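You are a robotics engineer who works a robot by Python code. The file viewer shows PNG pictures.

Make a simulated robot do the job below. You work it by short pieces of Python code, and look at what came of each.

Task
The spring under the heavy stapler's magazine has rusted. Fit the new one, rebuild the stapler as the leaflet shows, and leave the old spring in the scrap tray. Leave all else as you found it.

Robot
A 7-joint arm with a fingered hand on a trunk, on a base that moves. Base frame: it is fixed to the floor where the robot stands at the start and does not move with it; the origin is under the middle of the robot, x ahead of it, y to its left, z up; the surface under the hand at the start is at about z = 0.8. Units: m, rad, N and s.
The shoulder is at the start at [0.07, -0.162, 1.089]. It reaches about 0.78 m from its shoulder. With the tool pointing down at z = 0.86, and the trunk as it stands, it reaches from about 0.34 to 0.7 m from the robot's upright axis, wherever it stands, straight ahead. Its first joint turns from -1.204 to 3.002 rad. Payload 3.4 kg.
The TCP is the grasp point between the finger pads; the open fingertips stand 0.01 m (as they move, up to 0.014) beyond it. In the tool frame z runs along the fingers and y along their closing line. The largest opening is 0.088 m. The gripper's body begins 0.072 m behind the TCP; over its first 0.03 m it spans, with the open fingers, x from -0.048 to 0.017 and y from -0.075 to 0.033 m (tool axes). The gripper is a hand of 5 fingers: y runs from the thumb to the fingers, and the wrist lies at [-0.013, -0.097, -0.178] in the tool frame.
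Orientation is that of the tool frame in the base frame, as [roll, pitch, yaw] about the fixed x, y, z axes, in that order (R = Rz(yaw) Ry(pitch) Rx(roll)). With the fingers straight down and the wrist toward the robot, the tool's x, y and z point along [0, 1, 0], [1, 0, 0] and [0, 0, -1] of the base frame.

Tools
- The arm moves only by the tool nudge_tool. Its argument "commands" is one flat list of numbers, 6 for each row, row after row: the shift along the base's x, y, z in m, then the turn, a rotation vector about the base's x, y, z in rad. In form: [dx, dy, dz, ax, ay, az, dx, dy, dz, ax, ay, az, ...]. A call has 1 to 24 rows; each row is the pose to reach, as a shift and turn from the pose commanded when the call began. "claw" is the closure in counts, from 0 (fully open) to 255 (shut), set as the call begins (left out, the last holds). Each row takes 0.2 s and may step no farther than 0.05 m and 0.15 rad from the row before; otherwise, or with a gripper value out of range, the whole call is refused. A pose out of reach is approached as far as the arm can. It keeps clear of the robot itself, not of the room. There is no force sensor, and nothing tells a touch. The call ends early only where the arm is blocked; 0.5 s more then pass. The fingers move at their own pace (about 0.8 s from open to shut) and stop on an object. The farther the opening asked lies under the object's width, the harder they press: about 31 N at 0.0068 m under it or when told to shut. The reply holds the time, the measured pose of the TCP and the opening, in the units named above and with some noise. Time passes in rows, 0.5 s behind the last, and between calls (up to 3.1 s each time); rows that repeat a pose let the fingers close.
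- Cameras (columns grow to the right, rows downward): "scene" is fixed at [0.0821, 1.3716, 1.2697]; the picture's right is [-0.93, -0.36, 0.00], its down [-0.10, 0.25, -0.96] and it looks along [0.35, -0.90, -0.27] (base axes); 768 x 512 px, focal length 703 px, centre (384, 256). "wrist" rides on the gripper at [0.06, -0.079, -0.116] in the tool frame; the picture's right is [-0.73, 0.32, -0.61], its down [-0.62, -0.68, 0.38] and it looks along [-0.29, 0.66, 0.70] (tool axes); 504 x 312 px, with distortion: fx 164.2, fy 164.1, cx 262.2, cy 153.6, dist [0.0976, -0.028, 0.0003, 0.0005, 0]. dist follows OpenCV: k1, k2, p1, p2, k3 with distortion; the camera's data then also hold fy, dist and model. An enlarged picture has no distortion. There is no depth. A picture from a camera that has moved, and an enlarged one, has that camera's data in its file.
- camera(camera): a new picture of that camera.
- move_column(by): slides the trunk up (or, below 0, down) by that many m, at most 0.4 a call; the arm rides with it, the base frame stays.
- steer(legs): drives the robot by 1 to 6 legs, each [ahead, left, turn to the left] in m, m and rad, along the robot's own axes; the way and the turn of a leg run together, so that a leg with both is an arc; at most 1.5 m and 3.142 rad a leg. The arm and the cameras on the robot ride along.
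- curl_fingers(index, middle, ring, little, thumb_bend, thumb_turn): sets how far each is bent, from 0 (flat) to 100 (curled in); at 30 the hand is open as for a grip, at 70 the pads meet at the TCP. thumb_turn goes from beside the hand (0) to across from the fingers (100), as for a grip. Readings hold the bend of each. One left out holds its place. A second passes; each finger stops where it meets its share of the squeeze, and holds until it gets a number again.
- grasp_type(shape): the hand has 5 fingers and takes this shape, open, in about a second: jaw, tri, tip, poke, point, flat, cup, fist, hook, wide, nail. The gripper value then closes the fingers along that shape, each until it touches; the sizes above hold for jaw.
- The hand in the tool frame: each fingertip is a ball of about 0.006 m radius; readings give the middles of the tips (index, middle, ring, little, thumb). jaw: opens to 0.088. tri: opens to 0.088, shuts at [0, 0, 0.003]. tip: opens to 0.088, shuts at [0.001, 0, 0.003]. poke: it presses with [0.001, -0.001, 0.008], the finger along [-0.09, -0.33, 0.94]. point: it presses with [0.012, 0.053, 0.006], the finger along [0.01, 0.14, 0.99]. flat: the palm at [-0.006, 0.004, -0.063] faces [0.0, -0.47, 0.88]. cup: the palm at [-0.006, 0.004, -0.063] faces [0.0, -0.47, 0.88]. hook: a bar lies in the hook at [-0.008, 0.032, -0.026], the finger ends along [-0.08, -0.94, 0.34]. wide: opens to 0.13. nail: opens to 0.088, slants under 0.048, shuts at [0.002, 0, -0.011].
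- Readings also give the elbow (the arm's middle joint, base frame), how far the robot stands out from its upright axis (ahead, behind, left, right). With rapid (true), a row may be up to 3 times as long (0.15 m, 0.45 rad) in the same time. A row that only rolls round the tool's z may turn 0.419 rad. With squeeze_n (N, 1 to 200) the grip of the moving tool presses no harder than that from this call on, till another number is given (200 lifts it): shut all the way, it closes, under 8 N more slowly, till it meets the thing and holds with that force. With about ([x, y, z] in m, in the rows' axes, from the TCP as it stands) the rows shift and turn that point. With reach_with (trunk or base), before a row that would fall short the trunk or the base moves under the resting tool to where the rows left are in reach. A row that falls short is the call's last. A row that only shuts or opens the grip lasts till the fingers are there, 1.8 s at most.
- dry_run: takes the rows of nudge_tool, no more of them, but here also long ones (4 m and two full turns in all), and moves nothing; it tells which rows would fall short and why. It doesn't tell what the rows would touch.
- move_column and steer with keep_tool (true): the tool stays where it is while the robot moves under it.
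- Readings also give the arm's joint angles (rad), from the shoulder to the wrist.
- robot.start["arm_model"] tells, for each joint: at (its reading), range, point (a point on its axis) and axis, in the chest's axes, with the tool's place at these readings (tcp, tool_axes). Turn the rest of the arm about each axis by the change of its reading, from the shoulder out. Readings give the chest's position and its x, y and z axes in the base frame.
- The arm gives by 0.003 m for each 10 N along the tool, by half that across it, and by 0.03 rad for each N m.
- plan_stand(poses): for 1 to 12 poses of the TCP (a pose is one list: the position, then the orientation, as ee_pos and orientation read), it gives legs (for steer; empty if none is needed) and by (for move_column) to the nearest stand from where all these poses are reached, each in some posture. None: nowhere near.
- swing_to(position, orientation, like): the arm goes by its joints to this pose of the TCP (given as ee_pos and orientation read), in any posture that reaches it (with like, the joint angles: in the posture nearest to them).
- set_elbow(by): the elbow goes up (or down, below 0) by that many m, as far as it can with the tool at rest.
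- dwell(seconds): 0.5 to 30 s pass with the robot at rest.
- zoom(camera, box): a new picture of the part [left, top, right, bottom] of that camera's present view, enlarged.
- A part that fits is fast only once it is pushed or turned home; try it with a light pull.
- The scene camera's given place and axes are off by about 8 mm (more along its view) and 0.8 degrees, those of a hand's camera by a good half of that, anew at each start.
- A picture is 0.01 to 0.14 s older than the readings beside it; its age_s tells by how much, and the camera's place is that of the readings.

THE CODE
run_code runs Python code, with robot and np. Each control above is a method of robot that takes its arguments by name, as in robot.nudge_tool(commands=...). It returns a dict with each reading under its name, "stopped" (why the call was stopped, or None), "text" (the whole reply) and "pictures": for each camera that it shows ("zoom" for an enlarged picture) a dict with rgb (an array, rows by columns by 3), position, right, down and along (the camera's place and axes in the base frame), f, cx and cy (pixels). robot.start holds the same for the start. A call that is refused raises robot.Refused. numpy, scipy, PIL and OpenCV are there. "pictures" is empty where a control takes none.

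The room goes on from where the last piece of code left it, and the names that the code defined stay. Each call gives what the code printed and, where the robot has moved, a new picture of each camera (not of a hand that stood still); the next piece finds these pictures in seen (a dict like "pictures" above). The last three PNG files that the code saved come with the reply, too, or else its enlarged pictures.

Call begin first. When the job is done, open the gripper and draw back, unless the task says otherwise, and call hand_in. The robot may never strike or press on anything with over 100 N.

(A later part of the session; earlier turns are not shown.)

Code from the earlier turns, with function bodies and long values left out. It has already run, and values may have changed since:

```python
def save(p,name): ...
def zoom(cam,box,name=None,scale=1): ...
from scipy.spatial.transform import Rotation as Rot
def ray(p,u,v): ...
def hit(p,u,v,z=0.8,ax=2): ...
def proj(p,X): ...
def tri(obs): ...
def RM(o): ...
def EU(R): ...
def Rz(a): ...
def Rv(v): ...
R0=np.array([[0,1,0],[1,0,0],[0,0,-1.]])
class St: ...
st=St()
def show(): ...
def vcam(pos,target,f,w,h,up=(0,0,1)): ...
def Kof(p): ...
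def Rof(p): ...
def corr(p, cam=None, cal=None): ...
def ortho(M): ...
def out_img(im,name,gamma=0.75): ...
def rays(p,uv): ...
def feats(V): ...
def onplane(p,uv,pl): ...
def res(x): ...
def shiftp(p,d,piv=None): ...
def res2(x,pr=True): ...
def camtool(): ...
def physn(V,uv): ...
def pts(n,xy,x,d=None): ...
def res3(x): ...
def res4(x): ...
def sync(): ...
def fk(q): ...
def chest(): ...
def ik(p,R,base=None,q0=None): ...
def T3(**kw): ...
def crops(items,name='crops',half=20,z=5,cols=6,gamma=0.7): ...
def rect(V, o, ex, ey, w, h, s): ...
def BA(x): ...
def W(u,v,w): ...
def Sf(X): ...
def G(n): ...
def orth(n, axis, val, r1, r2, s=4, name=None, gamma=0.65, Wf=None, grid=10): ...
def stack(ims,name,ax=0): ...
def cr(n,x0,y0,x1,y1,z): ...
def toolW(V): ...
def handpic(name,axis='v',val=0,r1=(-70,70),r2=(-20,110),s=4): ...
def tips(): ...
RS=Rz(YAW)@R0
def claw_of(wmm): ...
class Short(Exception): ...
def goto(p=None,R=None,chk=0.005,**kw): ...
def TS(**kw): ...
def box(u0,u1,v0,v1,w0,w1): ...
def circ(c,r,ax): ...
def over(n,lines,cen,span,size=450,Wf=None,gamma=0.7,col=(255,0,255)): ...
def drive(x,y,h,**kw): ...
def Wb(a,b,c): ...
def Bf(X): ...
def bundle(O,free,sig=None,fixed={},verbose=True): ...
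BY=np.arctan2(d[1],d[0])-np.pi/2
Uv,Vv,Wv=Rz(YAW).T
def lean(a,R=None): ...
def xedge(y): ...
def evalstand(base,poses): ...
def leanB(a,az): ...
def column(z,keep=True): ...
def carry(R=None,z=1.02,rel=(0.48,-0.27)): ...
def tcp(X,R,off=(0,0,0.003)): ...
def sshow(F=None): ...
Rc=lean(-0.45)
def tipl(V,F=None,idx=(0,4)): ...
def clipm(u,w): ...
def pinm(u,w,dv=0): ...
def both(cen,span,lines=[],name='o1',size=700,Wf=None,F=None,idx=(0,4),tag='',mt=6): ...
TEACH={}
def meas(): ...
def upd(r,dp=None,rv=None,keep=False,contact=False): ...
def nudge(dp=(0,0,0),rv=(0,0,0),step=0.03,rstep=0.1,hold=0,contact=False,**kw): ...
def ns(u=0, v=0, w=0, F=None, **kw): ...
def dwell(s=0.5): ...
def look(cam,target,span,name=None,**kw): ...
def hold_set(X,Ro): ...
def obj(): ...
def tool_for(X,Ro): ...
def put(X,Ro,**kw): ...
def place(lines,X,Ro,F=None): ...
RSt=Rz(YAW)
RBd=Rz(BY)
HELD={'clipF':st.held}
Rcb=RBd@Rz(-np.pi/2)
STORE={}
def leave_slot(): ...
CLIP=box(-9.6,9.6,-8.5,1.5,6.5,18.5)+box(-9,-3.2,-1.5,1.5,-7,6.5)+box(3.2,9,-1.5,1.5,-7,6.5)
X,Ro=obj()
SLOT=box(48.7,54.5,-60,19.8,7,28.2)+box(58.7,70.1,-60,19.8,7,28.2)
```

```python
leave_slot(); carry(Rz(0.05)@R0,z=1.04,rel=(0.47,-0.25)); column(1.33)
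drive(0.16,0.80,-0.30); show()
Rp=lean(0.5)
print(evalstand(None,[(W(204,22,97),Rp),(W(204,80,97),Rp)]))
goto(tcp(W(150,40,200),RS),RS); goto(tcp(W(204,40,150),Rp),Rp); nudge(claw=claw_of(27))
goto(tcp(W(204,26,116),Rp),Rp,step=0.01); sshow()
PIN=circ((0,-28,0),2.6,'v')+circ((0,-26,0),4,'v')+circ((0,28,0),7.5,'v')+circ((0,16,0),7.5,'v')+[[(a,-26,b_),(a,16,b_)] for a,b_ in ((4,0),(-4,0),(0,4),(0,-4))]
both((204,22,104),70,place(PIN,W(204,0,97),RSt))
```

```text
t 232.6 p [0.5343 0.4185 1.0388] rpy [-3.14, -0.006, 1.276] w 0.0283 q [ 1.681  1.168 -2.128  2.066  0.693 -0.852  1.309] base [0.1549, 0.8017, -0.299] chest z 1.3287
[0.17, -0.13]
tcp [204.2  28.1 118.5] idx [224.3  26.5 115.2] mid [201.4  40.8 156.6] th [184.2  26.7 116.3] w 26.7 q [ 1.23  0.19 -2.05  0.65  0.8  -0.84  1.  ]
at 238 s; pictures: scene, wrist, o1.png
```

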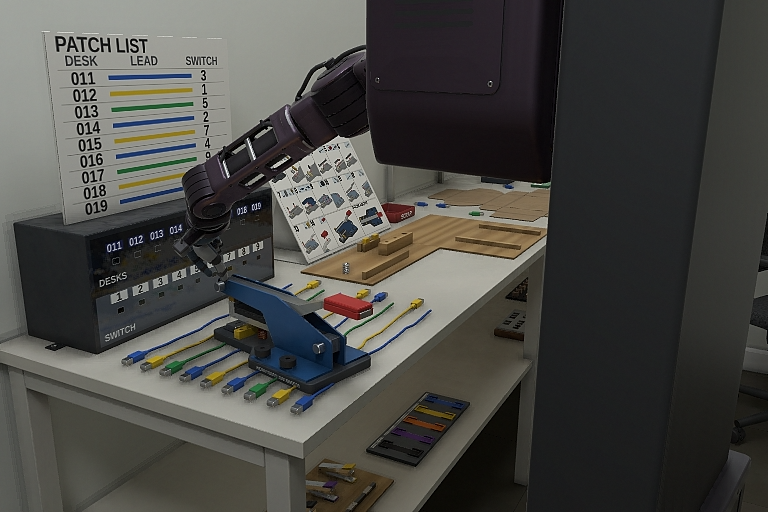

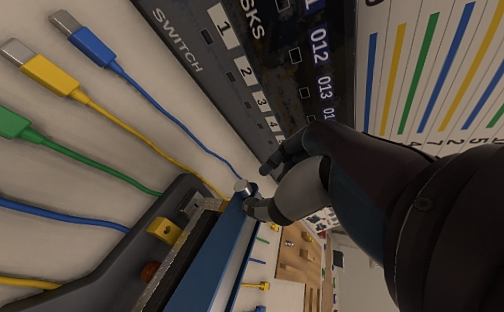

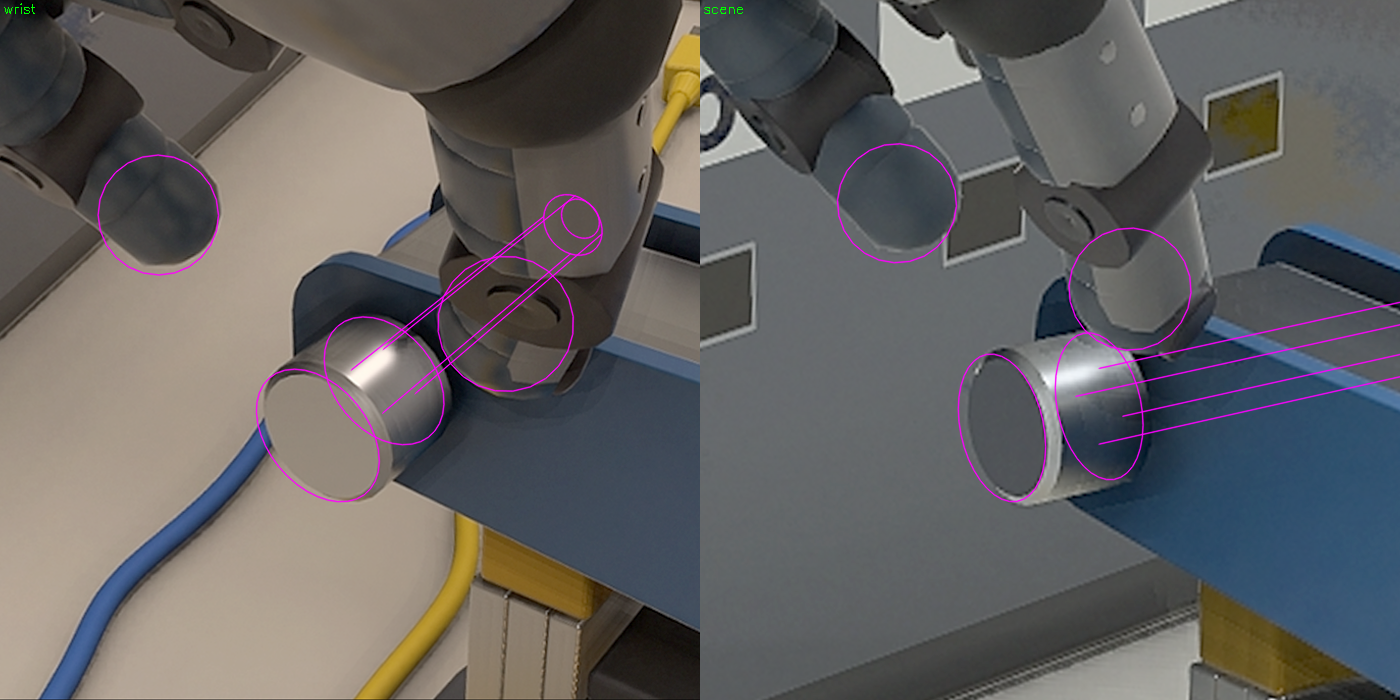

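```python
PIN=circ((0,-28.5,0),2.6,'v')+circ((0,-26.5,0),4,'v')+circ((0,26.5,0),8,'v')+circ((0,15.6,0),8,'v')+[[(a,-26.5,b_),(a,15.6,b_)] for a,b_ in ((4,0),(-4,0),(0,4),(0,-4))]
ns(0,10,15,step=0.01)
column(1.27); show()
def dry(p,R):
    return robot.dry_run(commands=[float(x) for x in np.r_[np.array(p)-st.p,Rot.from_matrix(R@st.R.T).as_rotvec()]])['text']
print(dry(W(204,80,97),Rp))
goto(tcp(W(204,26,114),Rp),Rp,step=0.01); ns(0,-1,-7); goto(tcp(W(204,23.2,97.0),Rp),Rp,step=0.003); sshow()
both((204,22,100),60,place(PIN,W(204,0,97),RSt))
```

```text
t 240.4 p [0.7288 0.4237 0.9346] rpy [3.139, 0.501, 1.217] w 0.0267 q [ 1.422  0.314 -2.019  0.991  0.808 -1.038  1.025] base [0.1549, 0.8017, -0.299] chest z 1.2718
every row is in reach
fingertips at the last pose, as now bent (base frame): [[0.76, 0.456, 0.892], [0.744, 0.478, 0.934], [0.738, 0.47, 0.947], [0.735, 0.465, 0.955], [0.723, 0.47, 0.893]]
tcp [203.8  24.7  99.5] idx [223.9  23.1  96.1] mid [201.1  37.4 137.5] th [183.8  23.3  97.3] w 26.7 q [ 1.34  0.3  -2.02  0.9   0.77 -0.96  1.03]
at 244 s; pictures: scene, wrist, o1.png
```

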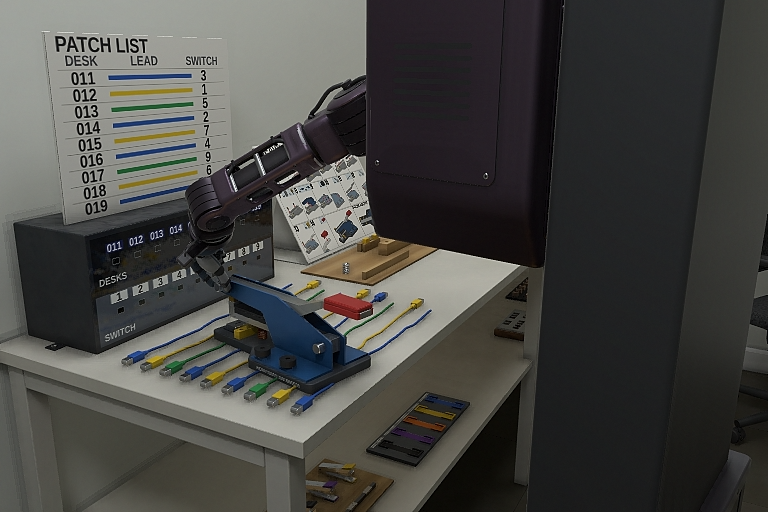

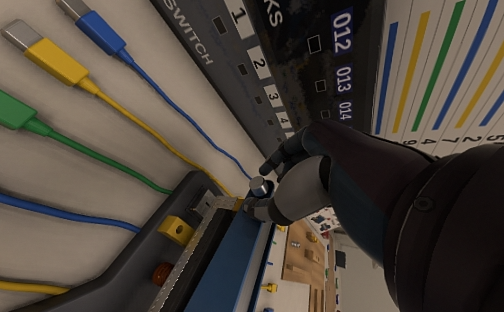

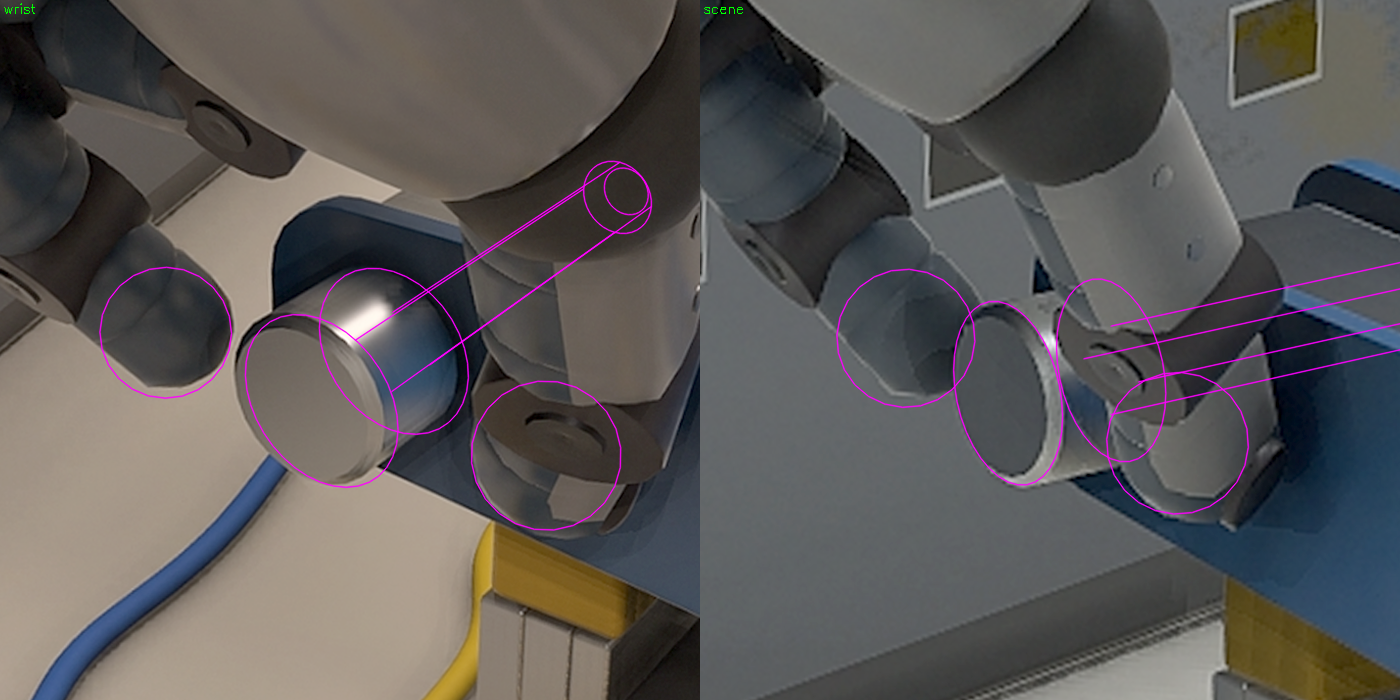

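```python
ns(0.5,0.4,0); nudge(claw=255,squeeze_n=12,hold=3); sshow()
TEACH['pinF']=(st.p.copy(),st.R.copy()); hold_set(W(204,0,97),RSt)
both((204,22,100),60,place(PIN,*obj()),tag='_pF0')
for i in range(3):
    ns(0,2,0,step=0.001,contact=True); print(st.dev@RSt*1000)
sshow()
both((204,25,100),60,place(PIN,*obj()),name='o2')
```

```text
tcp [204.2  25.   99.4] idx [214.9  24.   95.2] mid [201.2  41.5 144.7] th [192.7  24.   97.7] w 8.9 q [ 1.34  0.3  -2.01  0.89  0.78 -0.96  1.01]
[-0.8269 -0.7002 -0.5403]
[-0.2047 -0.5441 -0.2068]
[ 0.3914 -1.0889 -0.2587]
tcp [204.2  31.   99.4] idx [214.2  30.6  96.1] mid [201.7  48.1 145.9] th [192.8  30.8  97.6] w 8.7 q [ 1.34  0.28 -2.01  0.87  0.78 -0.97  1.01]
at 249 s; pictures: scene, wrist, o1.png, o2.png
```

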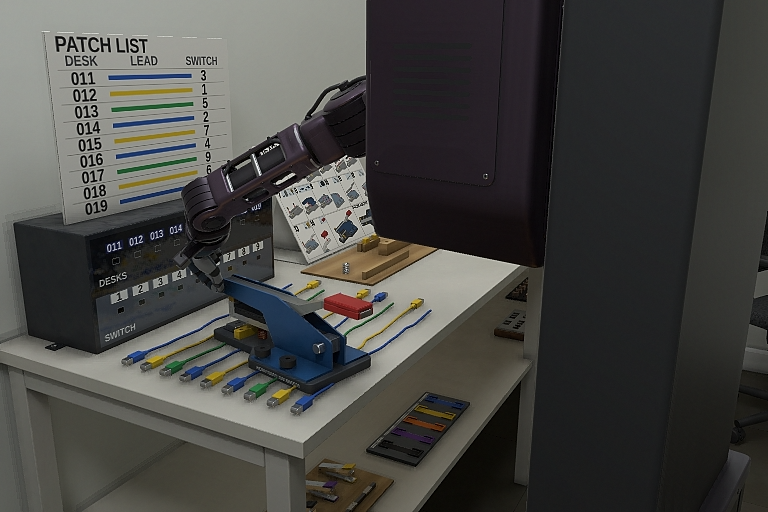

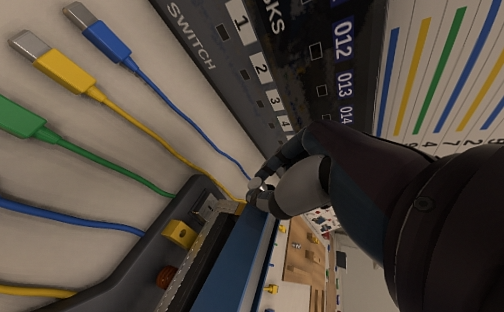

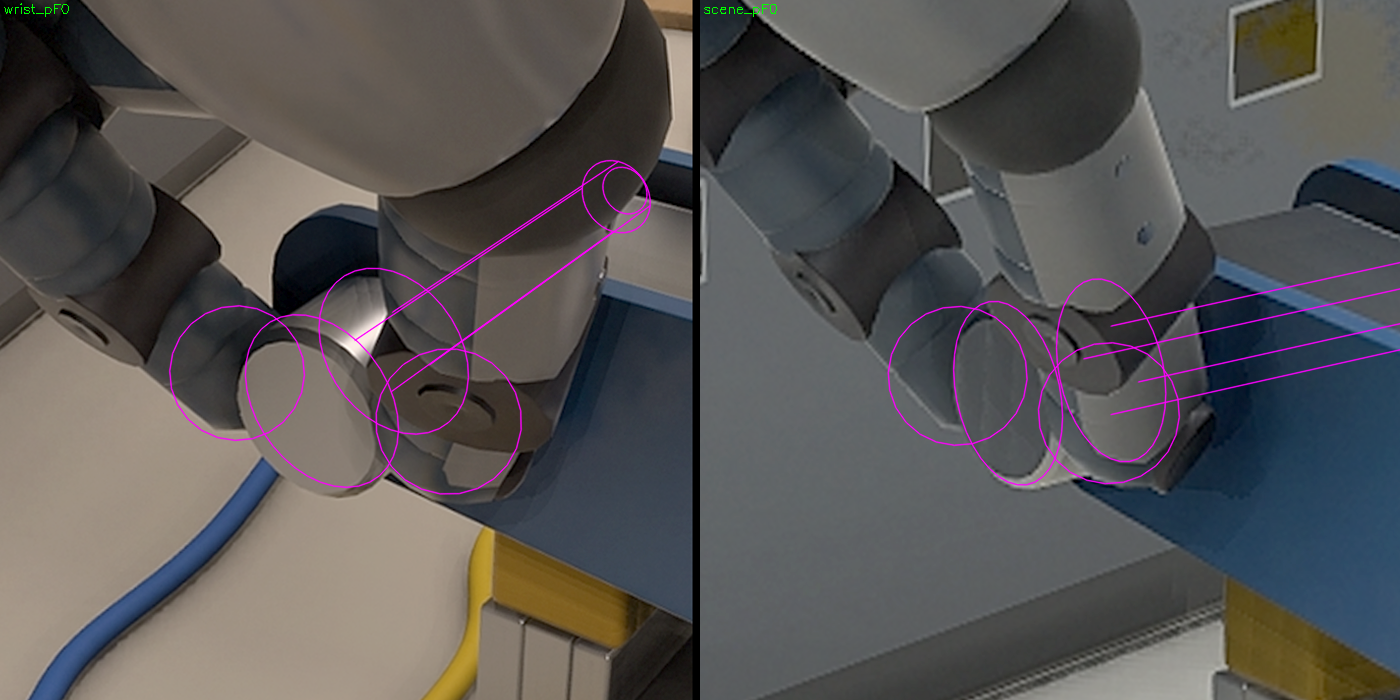

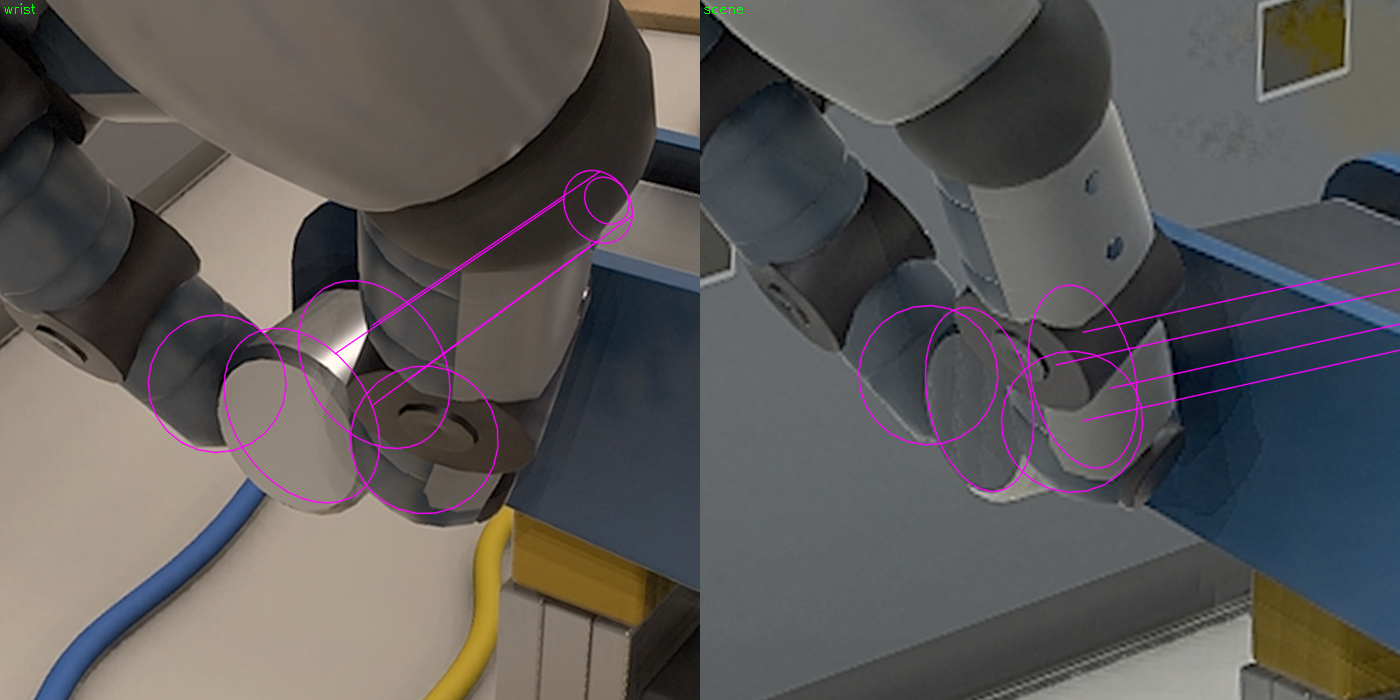

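```python
ns(0,0,0.4,contact=True)
for i in range(5):
    ns(0,4,0,step=0.001,contact=True); print(st.dev@RSt*1000,st.w)
both((204,35,100),70,place(PIN,*obj()),idx=None)
```

```text
[ 0.0198 -1.0685  0.6982] 0.0088
[ 0.5334 -0.1047  0.268 ] 0.0088
[ 0.4445 -0.7686  0.3083] 0.0088
[-0.4964 -0.729   0.5526] 0.0088
[ 0.4944  0.3393 -0.5627] 0.0088
at 255 s; pictures: scene, wrist, o1.png
```

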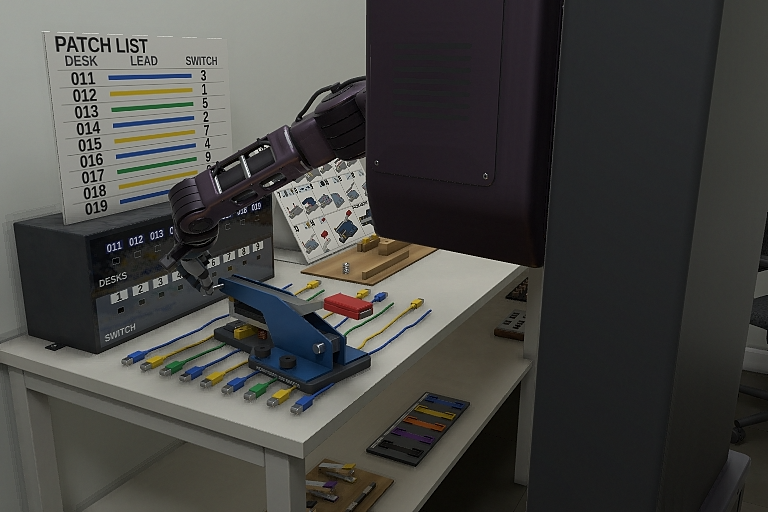

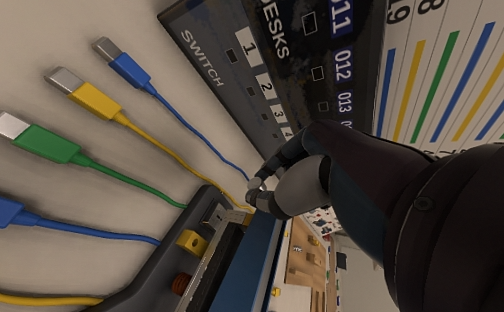

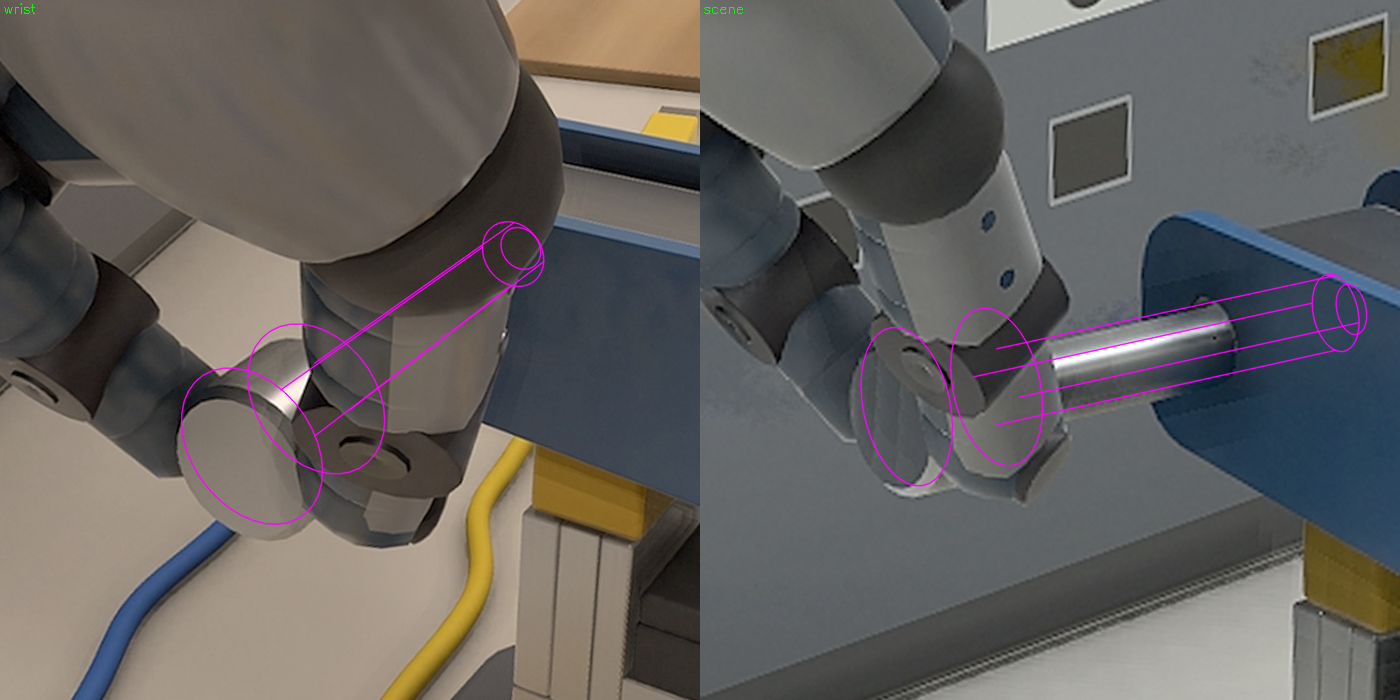

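```python
ns(0,-8,-0.4,step=0.001,contact=True); X,Ro=obj()
nudge(claw=claw_of(24),hold=2)
ns(0,-1.5,-1.0); 
both((204,38,98),55,place(PIN,X+0.0005*Vv-0.0006*Wv,Ro),name='o1')
nudge(claw=255,squeeze_n=9,hold=3); sshow()
hold_set(X+0.0005*Vv-0.0006*Wv,Ro); print(Sf(obj()[0]))
both((204,38,98),55,place(PIN,*obj()),name='o2')
```

```text
tcp [204.3  41.7  98.4] idx [213.9  38.7  93.5] mid [200.8  57.9 143.4] th [190.9  40.8  96.4] w 10.6 q [ 1.33  0.26 -1.99  0.86  0.77 -0.98  1.01]
[204.   18.5  96.4]
at 262 s; pictures: scene, wrist, o1.png, o2.png
```

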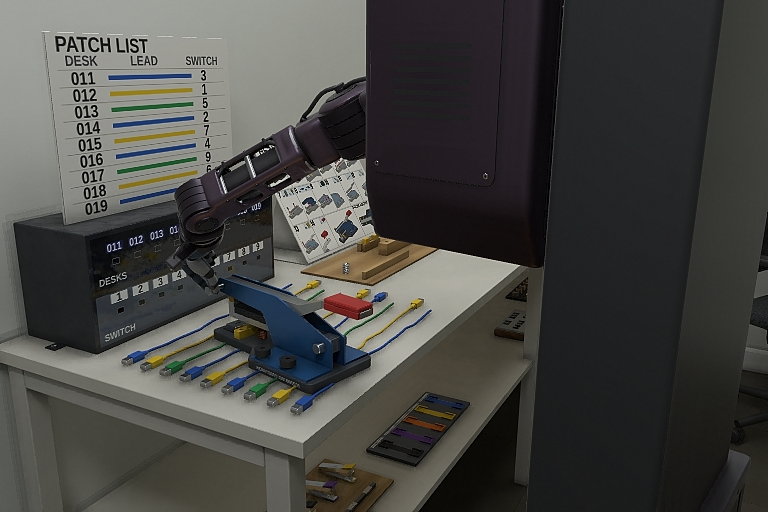

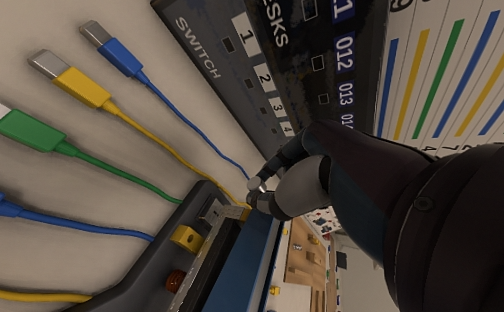

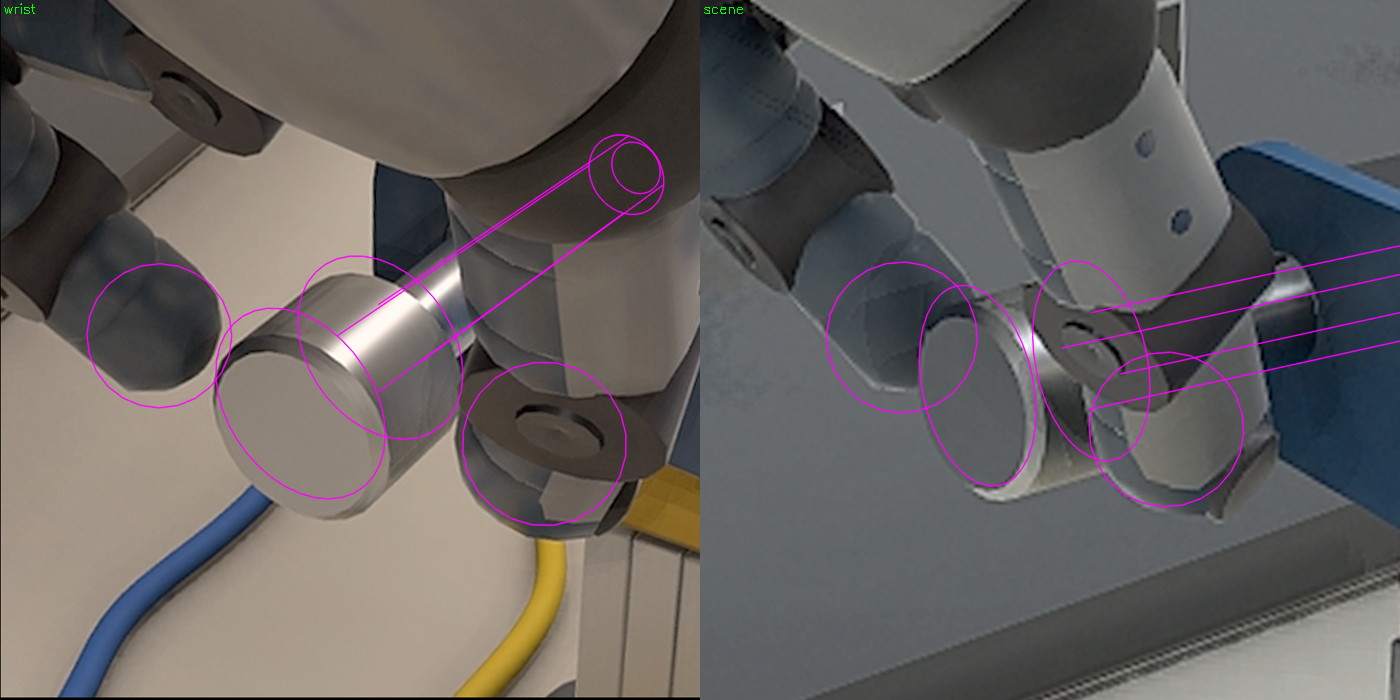

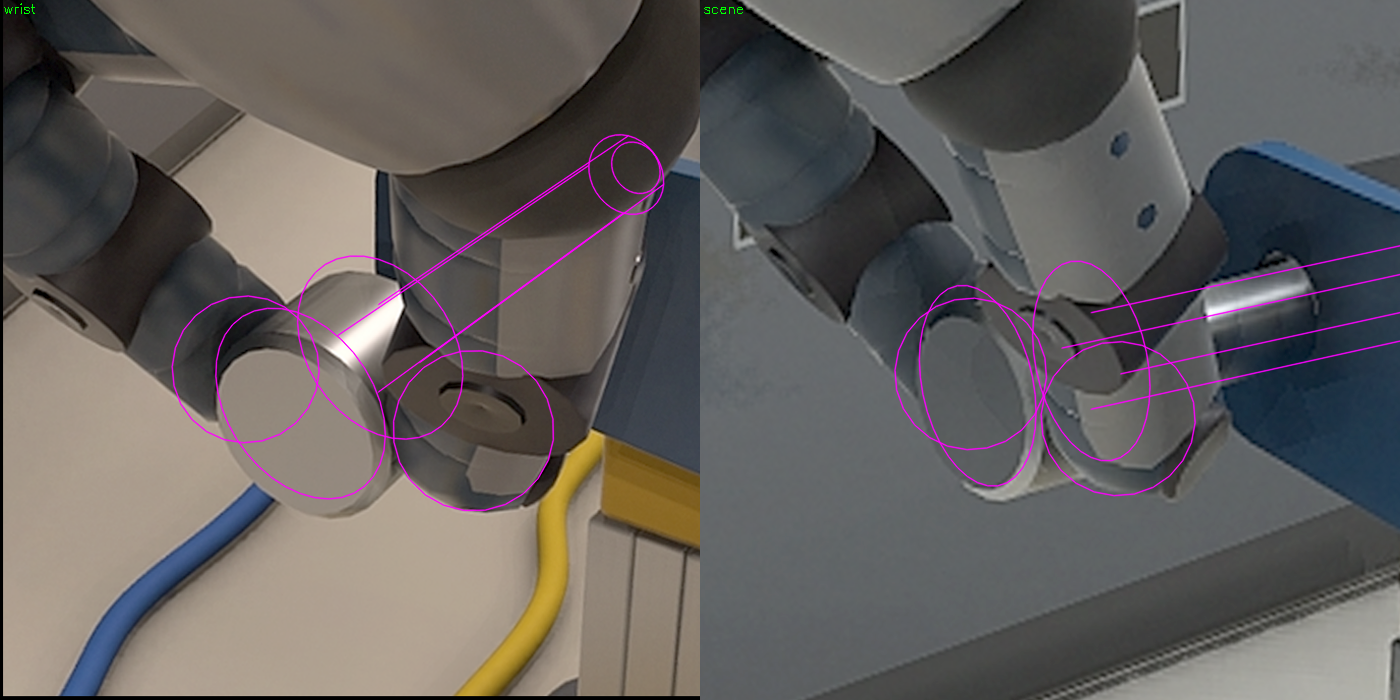

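```python
X,Ro=obj(); hold_set(X-0.0013*Wv,Ro)
ns(0,0,1.7,contact=True,step=0.001)
for i in range(4):
    ns(0,6,0,step=0.001,contact=True); print(st.dev@RSt*1000,st.w)
ns(0,10,0,step=0.001); print(st.dev@RSt*1000,st.w,Sf(obj()[0]))
HOLE=lambda u,w,r=4.7: circ((u,15.5,w),r,'v')
both((204,45,97),80,place(PIN,*obj())+HOLE(204,97),idx=None,tag='_pFout')
```

```text
[-0.6236 -0.3906 -0.2599] 0.0106
[-0.6456 -1.3274  0.8882] 0.0106
[ 0.0997 -0.4424 -0.0691] 0.0106
[-0.0337 -0.22   -0.6124] 0.0106
[-0.8823  0.874   0.3089] 0.0106 [203.8017  52.6896  96.8527]
at 271 s; pictures: scene, wrist, o1.png
```

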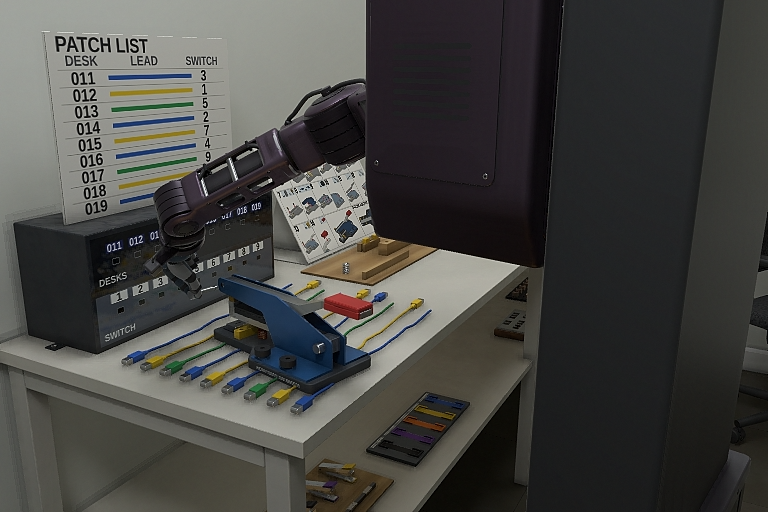

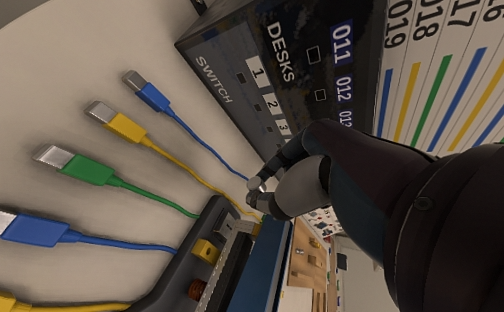

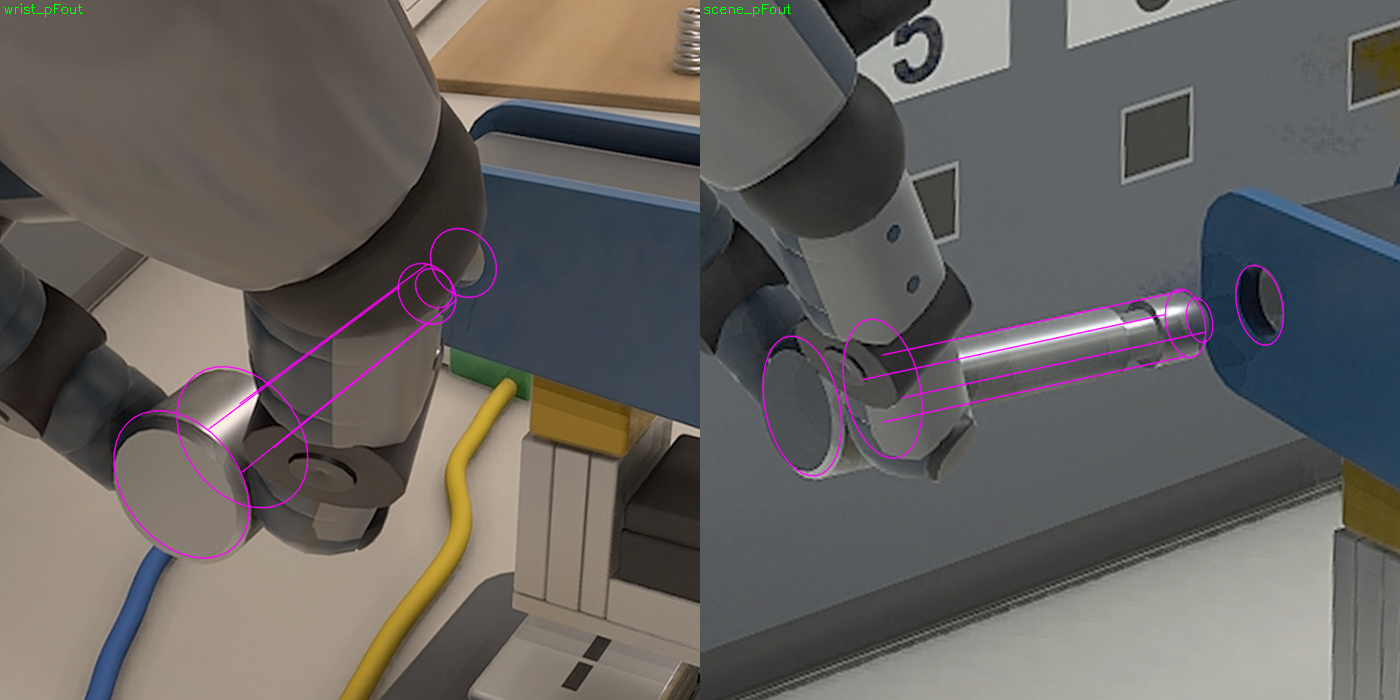

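```python
X,Ro=obj(); hold_set(X-0.0002*Wv,Ro); HELD['pinF']=st.held
ns(-20,0,80,step=0.02)
goto(W(100,0,230),RS)
carry(z=1.03,rel=(0.47,-0.25))
def pinup(az): return Rz(BY+az)@Rv([np.pi/2,0,0])
for base in [(0.07,0.05,-0.13,1.2),(0.06,-0.05,-0.13,1.2),(0.08,0.12,-0.13,1.2),(0.07,0.05,-0.13,1.14)]:
    print(base,evalstand(base,[tool_for(Wb(0,b_,c_),pinup(-1.0)) for b_ in (0,-45) for c_ in (35,100)]))
drive(0.07,0.05,-0.13); column(1.2); show()
put(Wb(-20,0,150),pinup(-1.0)); show()
put(Wb(-1,0,72),pinup(-1.0),step=0.015); show(); print(Bf(obj()[0]))
BLK=box(-13,11,-120,20,7,37)+circ((-1,0,37),4.7,'w')+circ((-1,-45,37),4.7,'w')
both((-1,0,65),90,BLK+place(PIN,*obj(),Bf),Wf=Wb,F=Bf,idx=None)
```

```text
(0.07, 0.05, -0.13, 1.2) [0.59, 0.5, 0.63, 0.55]
(0.06, -0.05, -0.13, 1.2) [0.48, 0.4, 0.53, 0.45]
(0.08, 0.12, -0.13, 1.2) [0.66, 0.58, 0.71, 0.63]
(0.07, 0.05, -0.13, 1.14) [0.52, 0.31, 0.57, 0.34]
t 281.6 p [ 0.499  -0.2587  1.0312] rpy [-3.137, 0.001, 1.394] w 0.0106 q [ 1.799  1.25  -1.806  2.178  1.054 -1.175  1.094] base [0.0696, 0.0504, -0.136] chest z 1.2006
t 285.0 p [ 0.6222 -0.1898  0.9725] rpy [3.141, -1.07, 0.437] w 0.0105 q [ 1.065  0.908 -1.478  2.004 -0.047 -1.225  2.841] base [0.0696, 0.0504, -0.136] chest z 1.1979
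t 286.9 p [ 0.6403 -0.1909  0.8951] rpy [3.141, -1.068, 0.438] w 0.0105 q [ 0.644  0.737 -1.084  1.742 -0.26  -1.018  2.679] base [0.0696, 0.0504, -0.136] chest z 1.1999
[-1.732   0.9341 71.8648]
at 287 s; pictures: scene, wrist, o1.png
```

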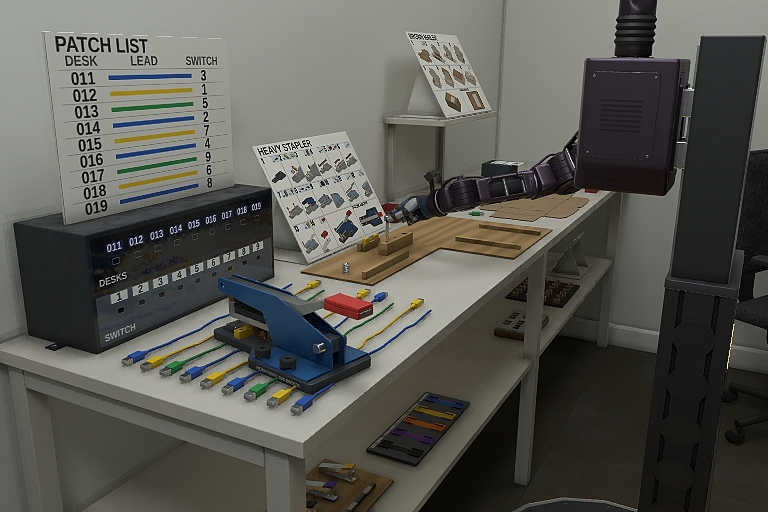

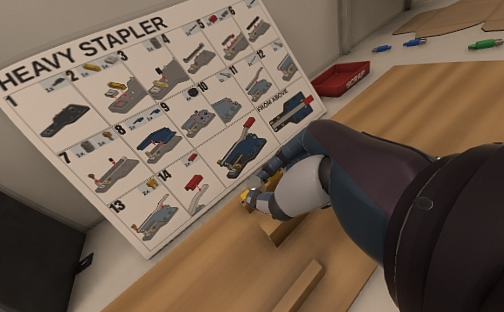

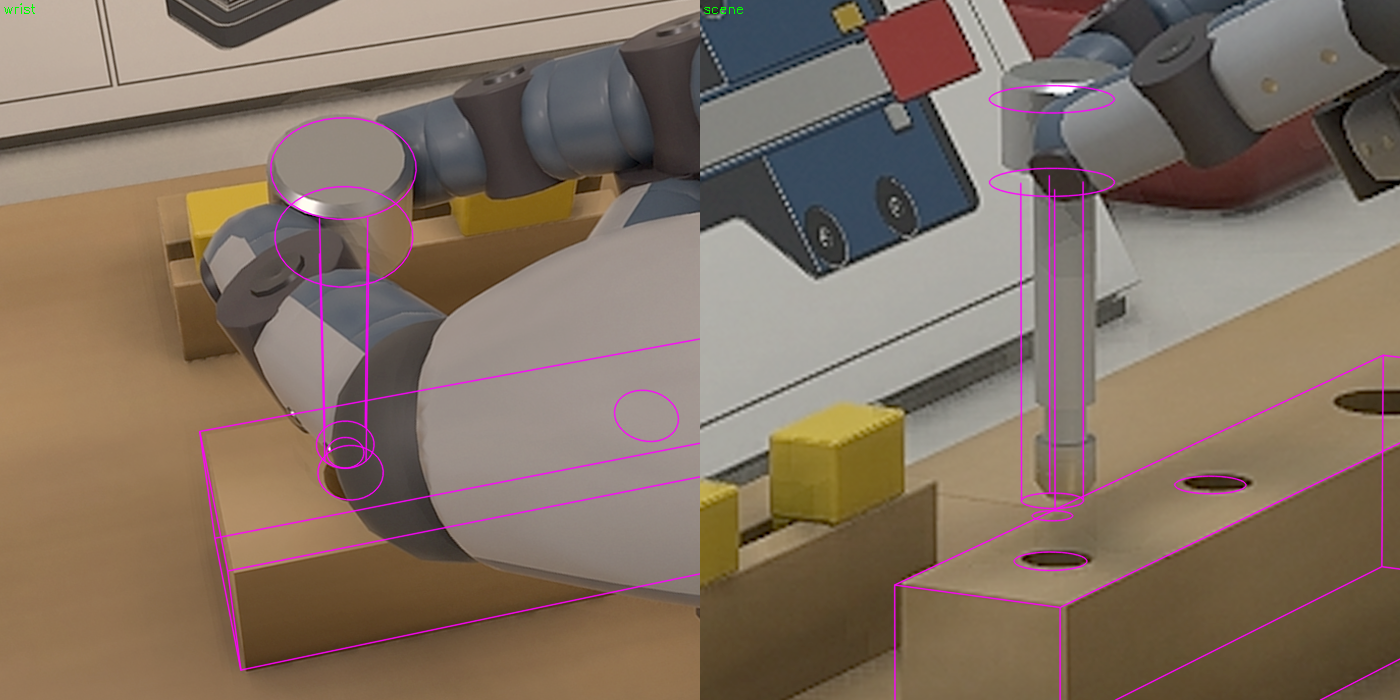

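```python
X,Ro=obj(); hold_set(X+RBd@np.array([-1.8,-0.3,2.7])/1000,Ro)
ns(2.2,-0.6,-7,F=BY); print(Bf(obj()[0]),st.dev*1000); sshow(Bf)
BLK=box(-13.2,10.8,-120,20,7,37)+circ((-1.3,0,37),4.7,'w')+circ((-1.3,-45,37),4.7,'w')
both((-1,0,65),80,BLK+place(PIN,*obj(),Bf),Wf=Wb,F=Bf)
```

```text
[-1.1906 -0.0801 67.5517] [ 0.327  -0.2912 -0.0285]
tcp [-2.1 -1.9 88.1] idx [ 6.6 -8.  86.9] mid [-42.9 -24.8 106.3] th [-7.6  9.2 87.2] w 10.5 q [ 0.6   0.71 -1.02  1.71 -0.28 -1.    2.64]
at 288 s; pictures: scene, wrist, o1.png
```

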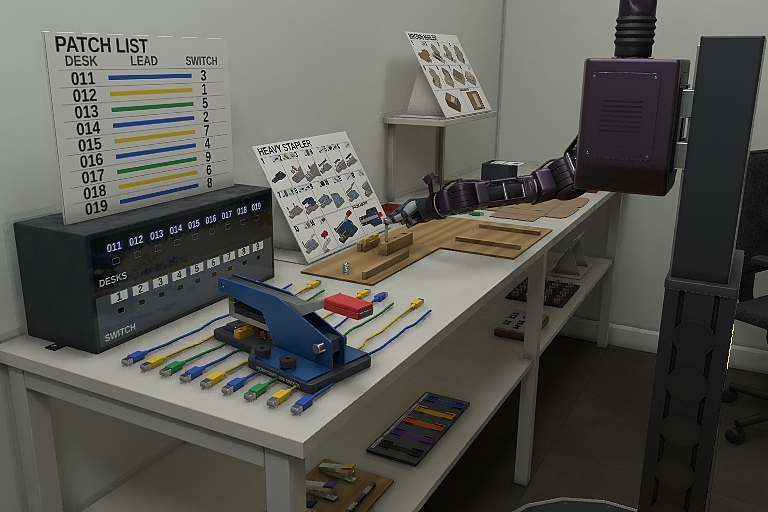

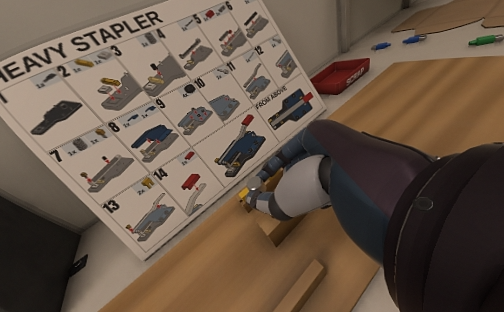

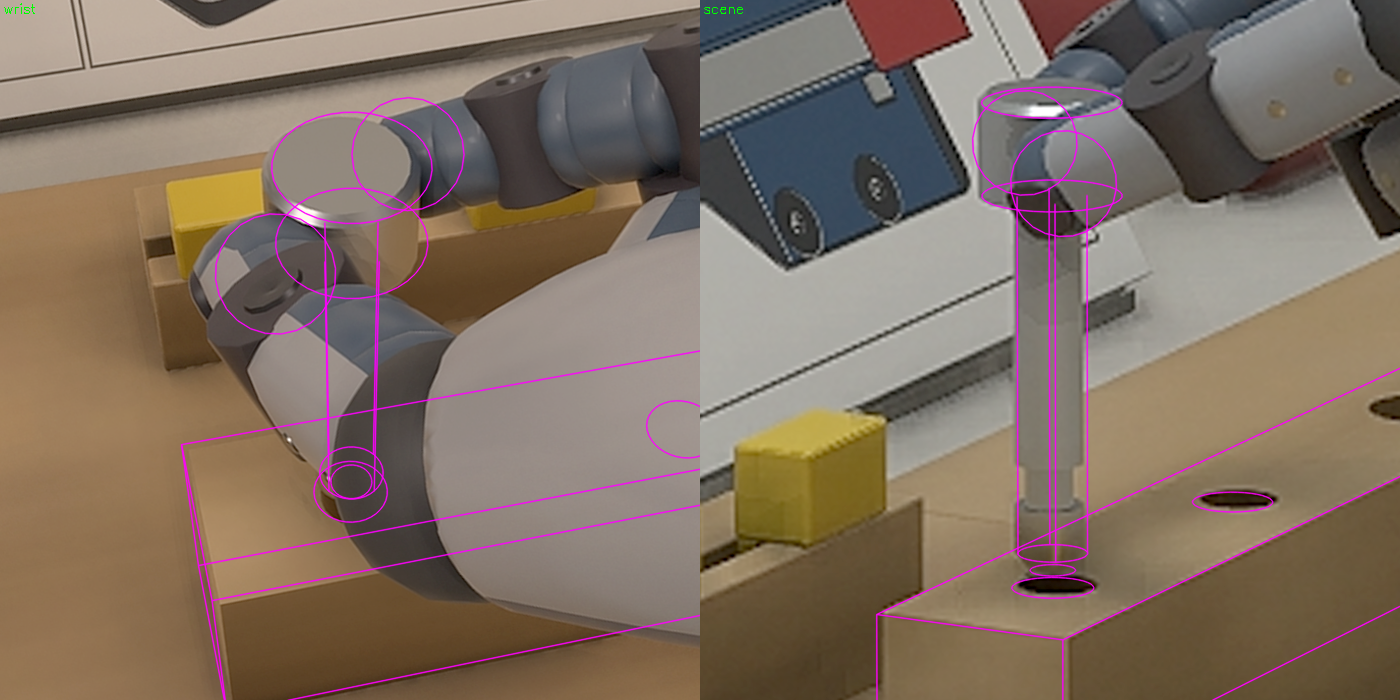

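```python
X,Ro=obj(); hold_set(X+RBd@np.array([0.4,1.0,0])/1000,Ro)
ns(-0.5,-0.8,0,F=BY,contact=True)
for i in range(3):
    ns(0,0,-4,F=BY,step=0.001,contact=True); print(st.dev@RBd*1000,st.w)
both((-1,0,55),80,BLK+place(PIN,*obj(),Bf),Wf=Wb,F=Bf,idx=None)
```

```text
[ 0.7227  0.2966 -0.0559] 0.011
[ 0.0851  0.5792 -0.1031] 0.0118
[ 0.6651  0.2826 -0.0927] 0.0114
at 293 s; pictures: scene, wrist, o1.png
```

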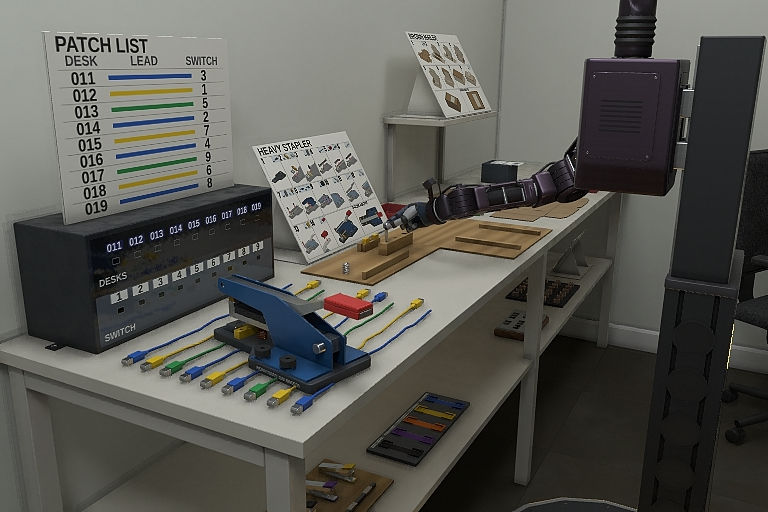

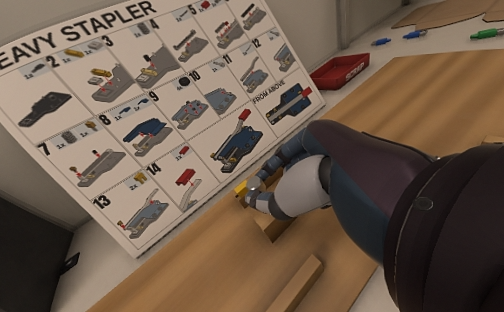

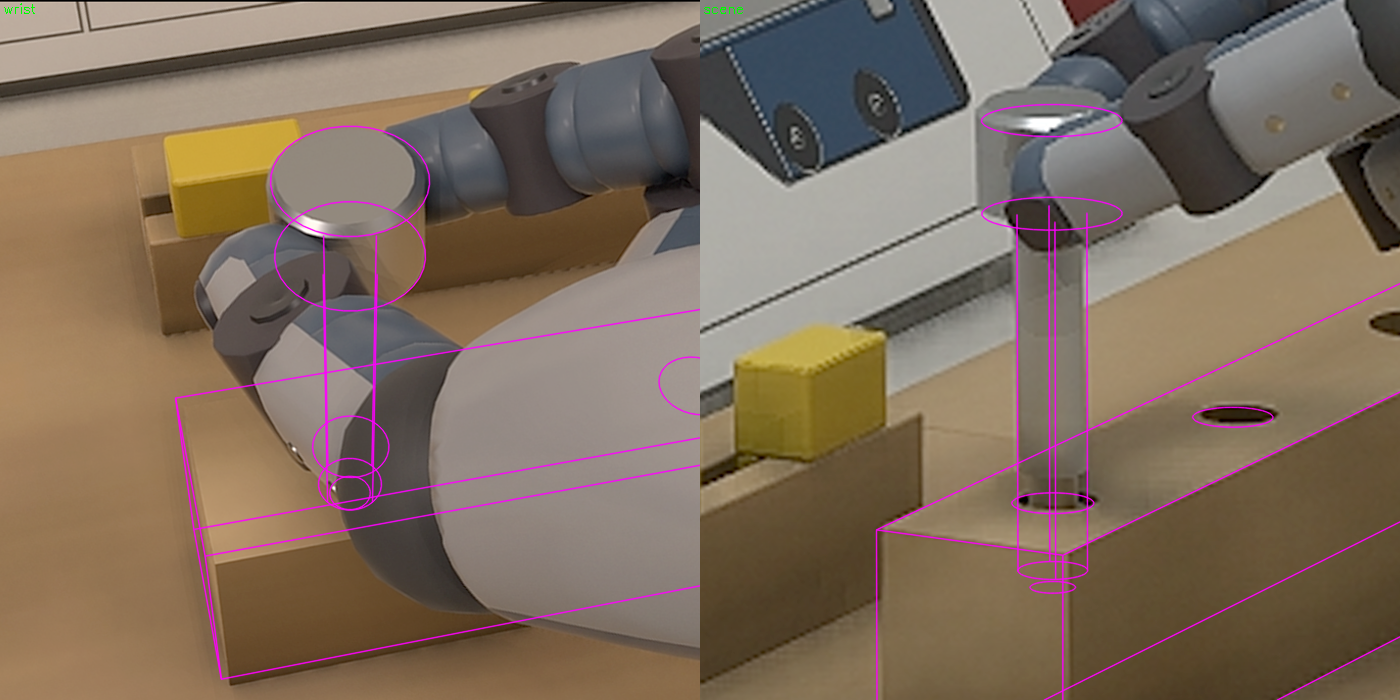

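```python
for i in range(4):
    ns(0,0,-4.5,F=BY,step=0.0015,contact=True); print(st.dev@RBd*1000,st.w)
both((-1,0,50),70,BLK+place(PIN,*obj(),Bf),Wf=Wb,F=Bf,idx=None)
def store(k): STORE[k]=dict(tool=(st.p.copy(),st.R.copy()),obj=obj(),base=list(st.r['robot x, y, heading'])+[st.r['chest position'][2]],q=st.q.copy())
store('pinF'); print(Bf(obj()[0]))
nudge(claw=claw_of(27),hold=2)
both((-1,0,50),70,BLK+place(PIN,*obj(),Bf),Wf=Wb,F=Bf,idx=None,name='o2',tag='_pFst')
```

```text
[ 1.1307  1.1649 -0.7655] 0.0115
[ 0.636   0.7029 -0.5442] 0.0108
[ 0.2142  0.3393 -0.8843] 0.0108
[ 1.766  -0.2828  0.4687] 0.0108
[-1.2906  0.1199 37.5517]
at 298 s; pictures: scene, wrist, o1.png, o2.png
```

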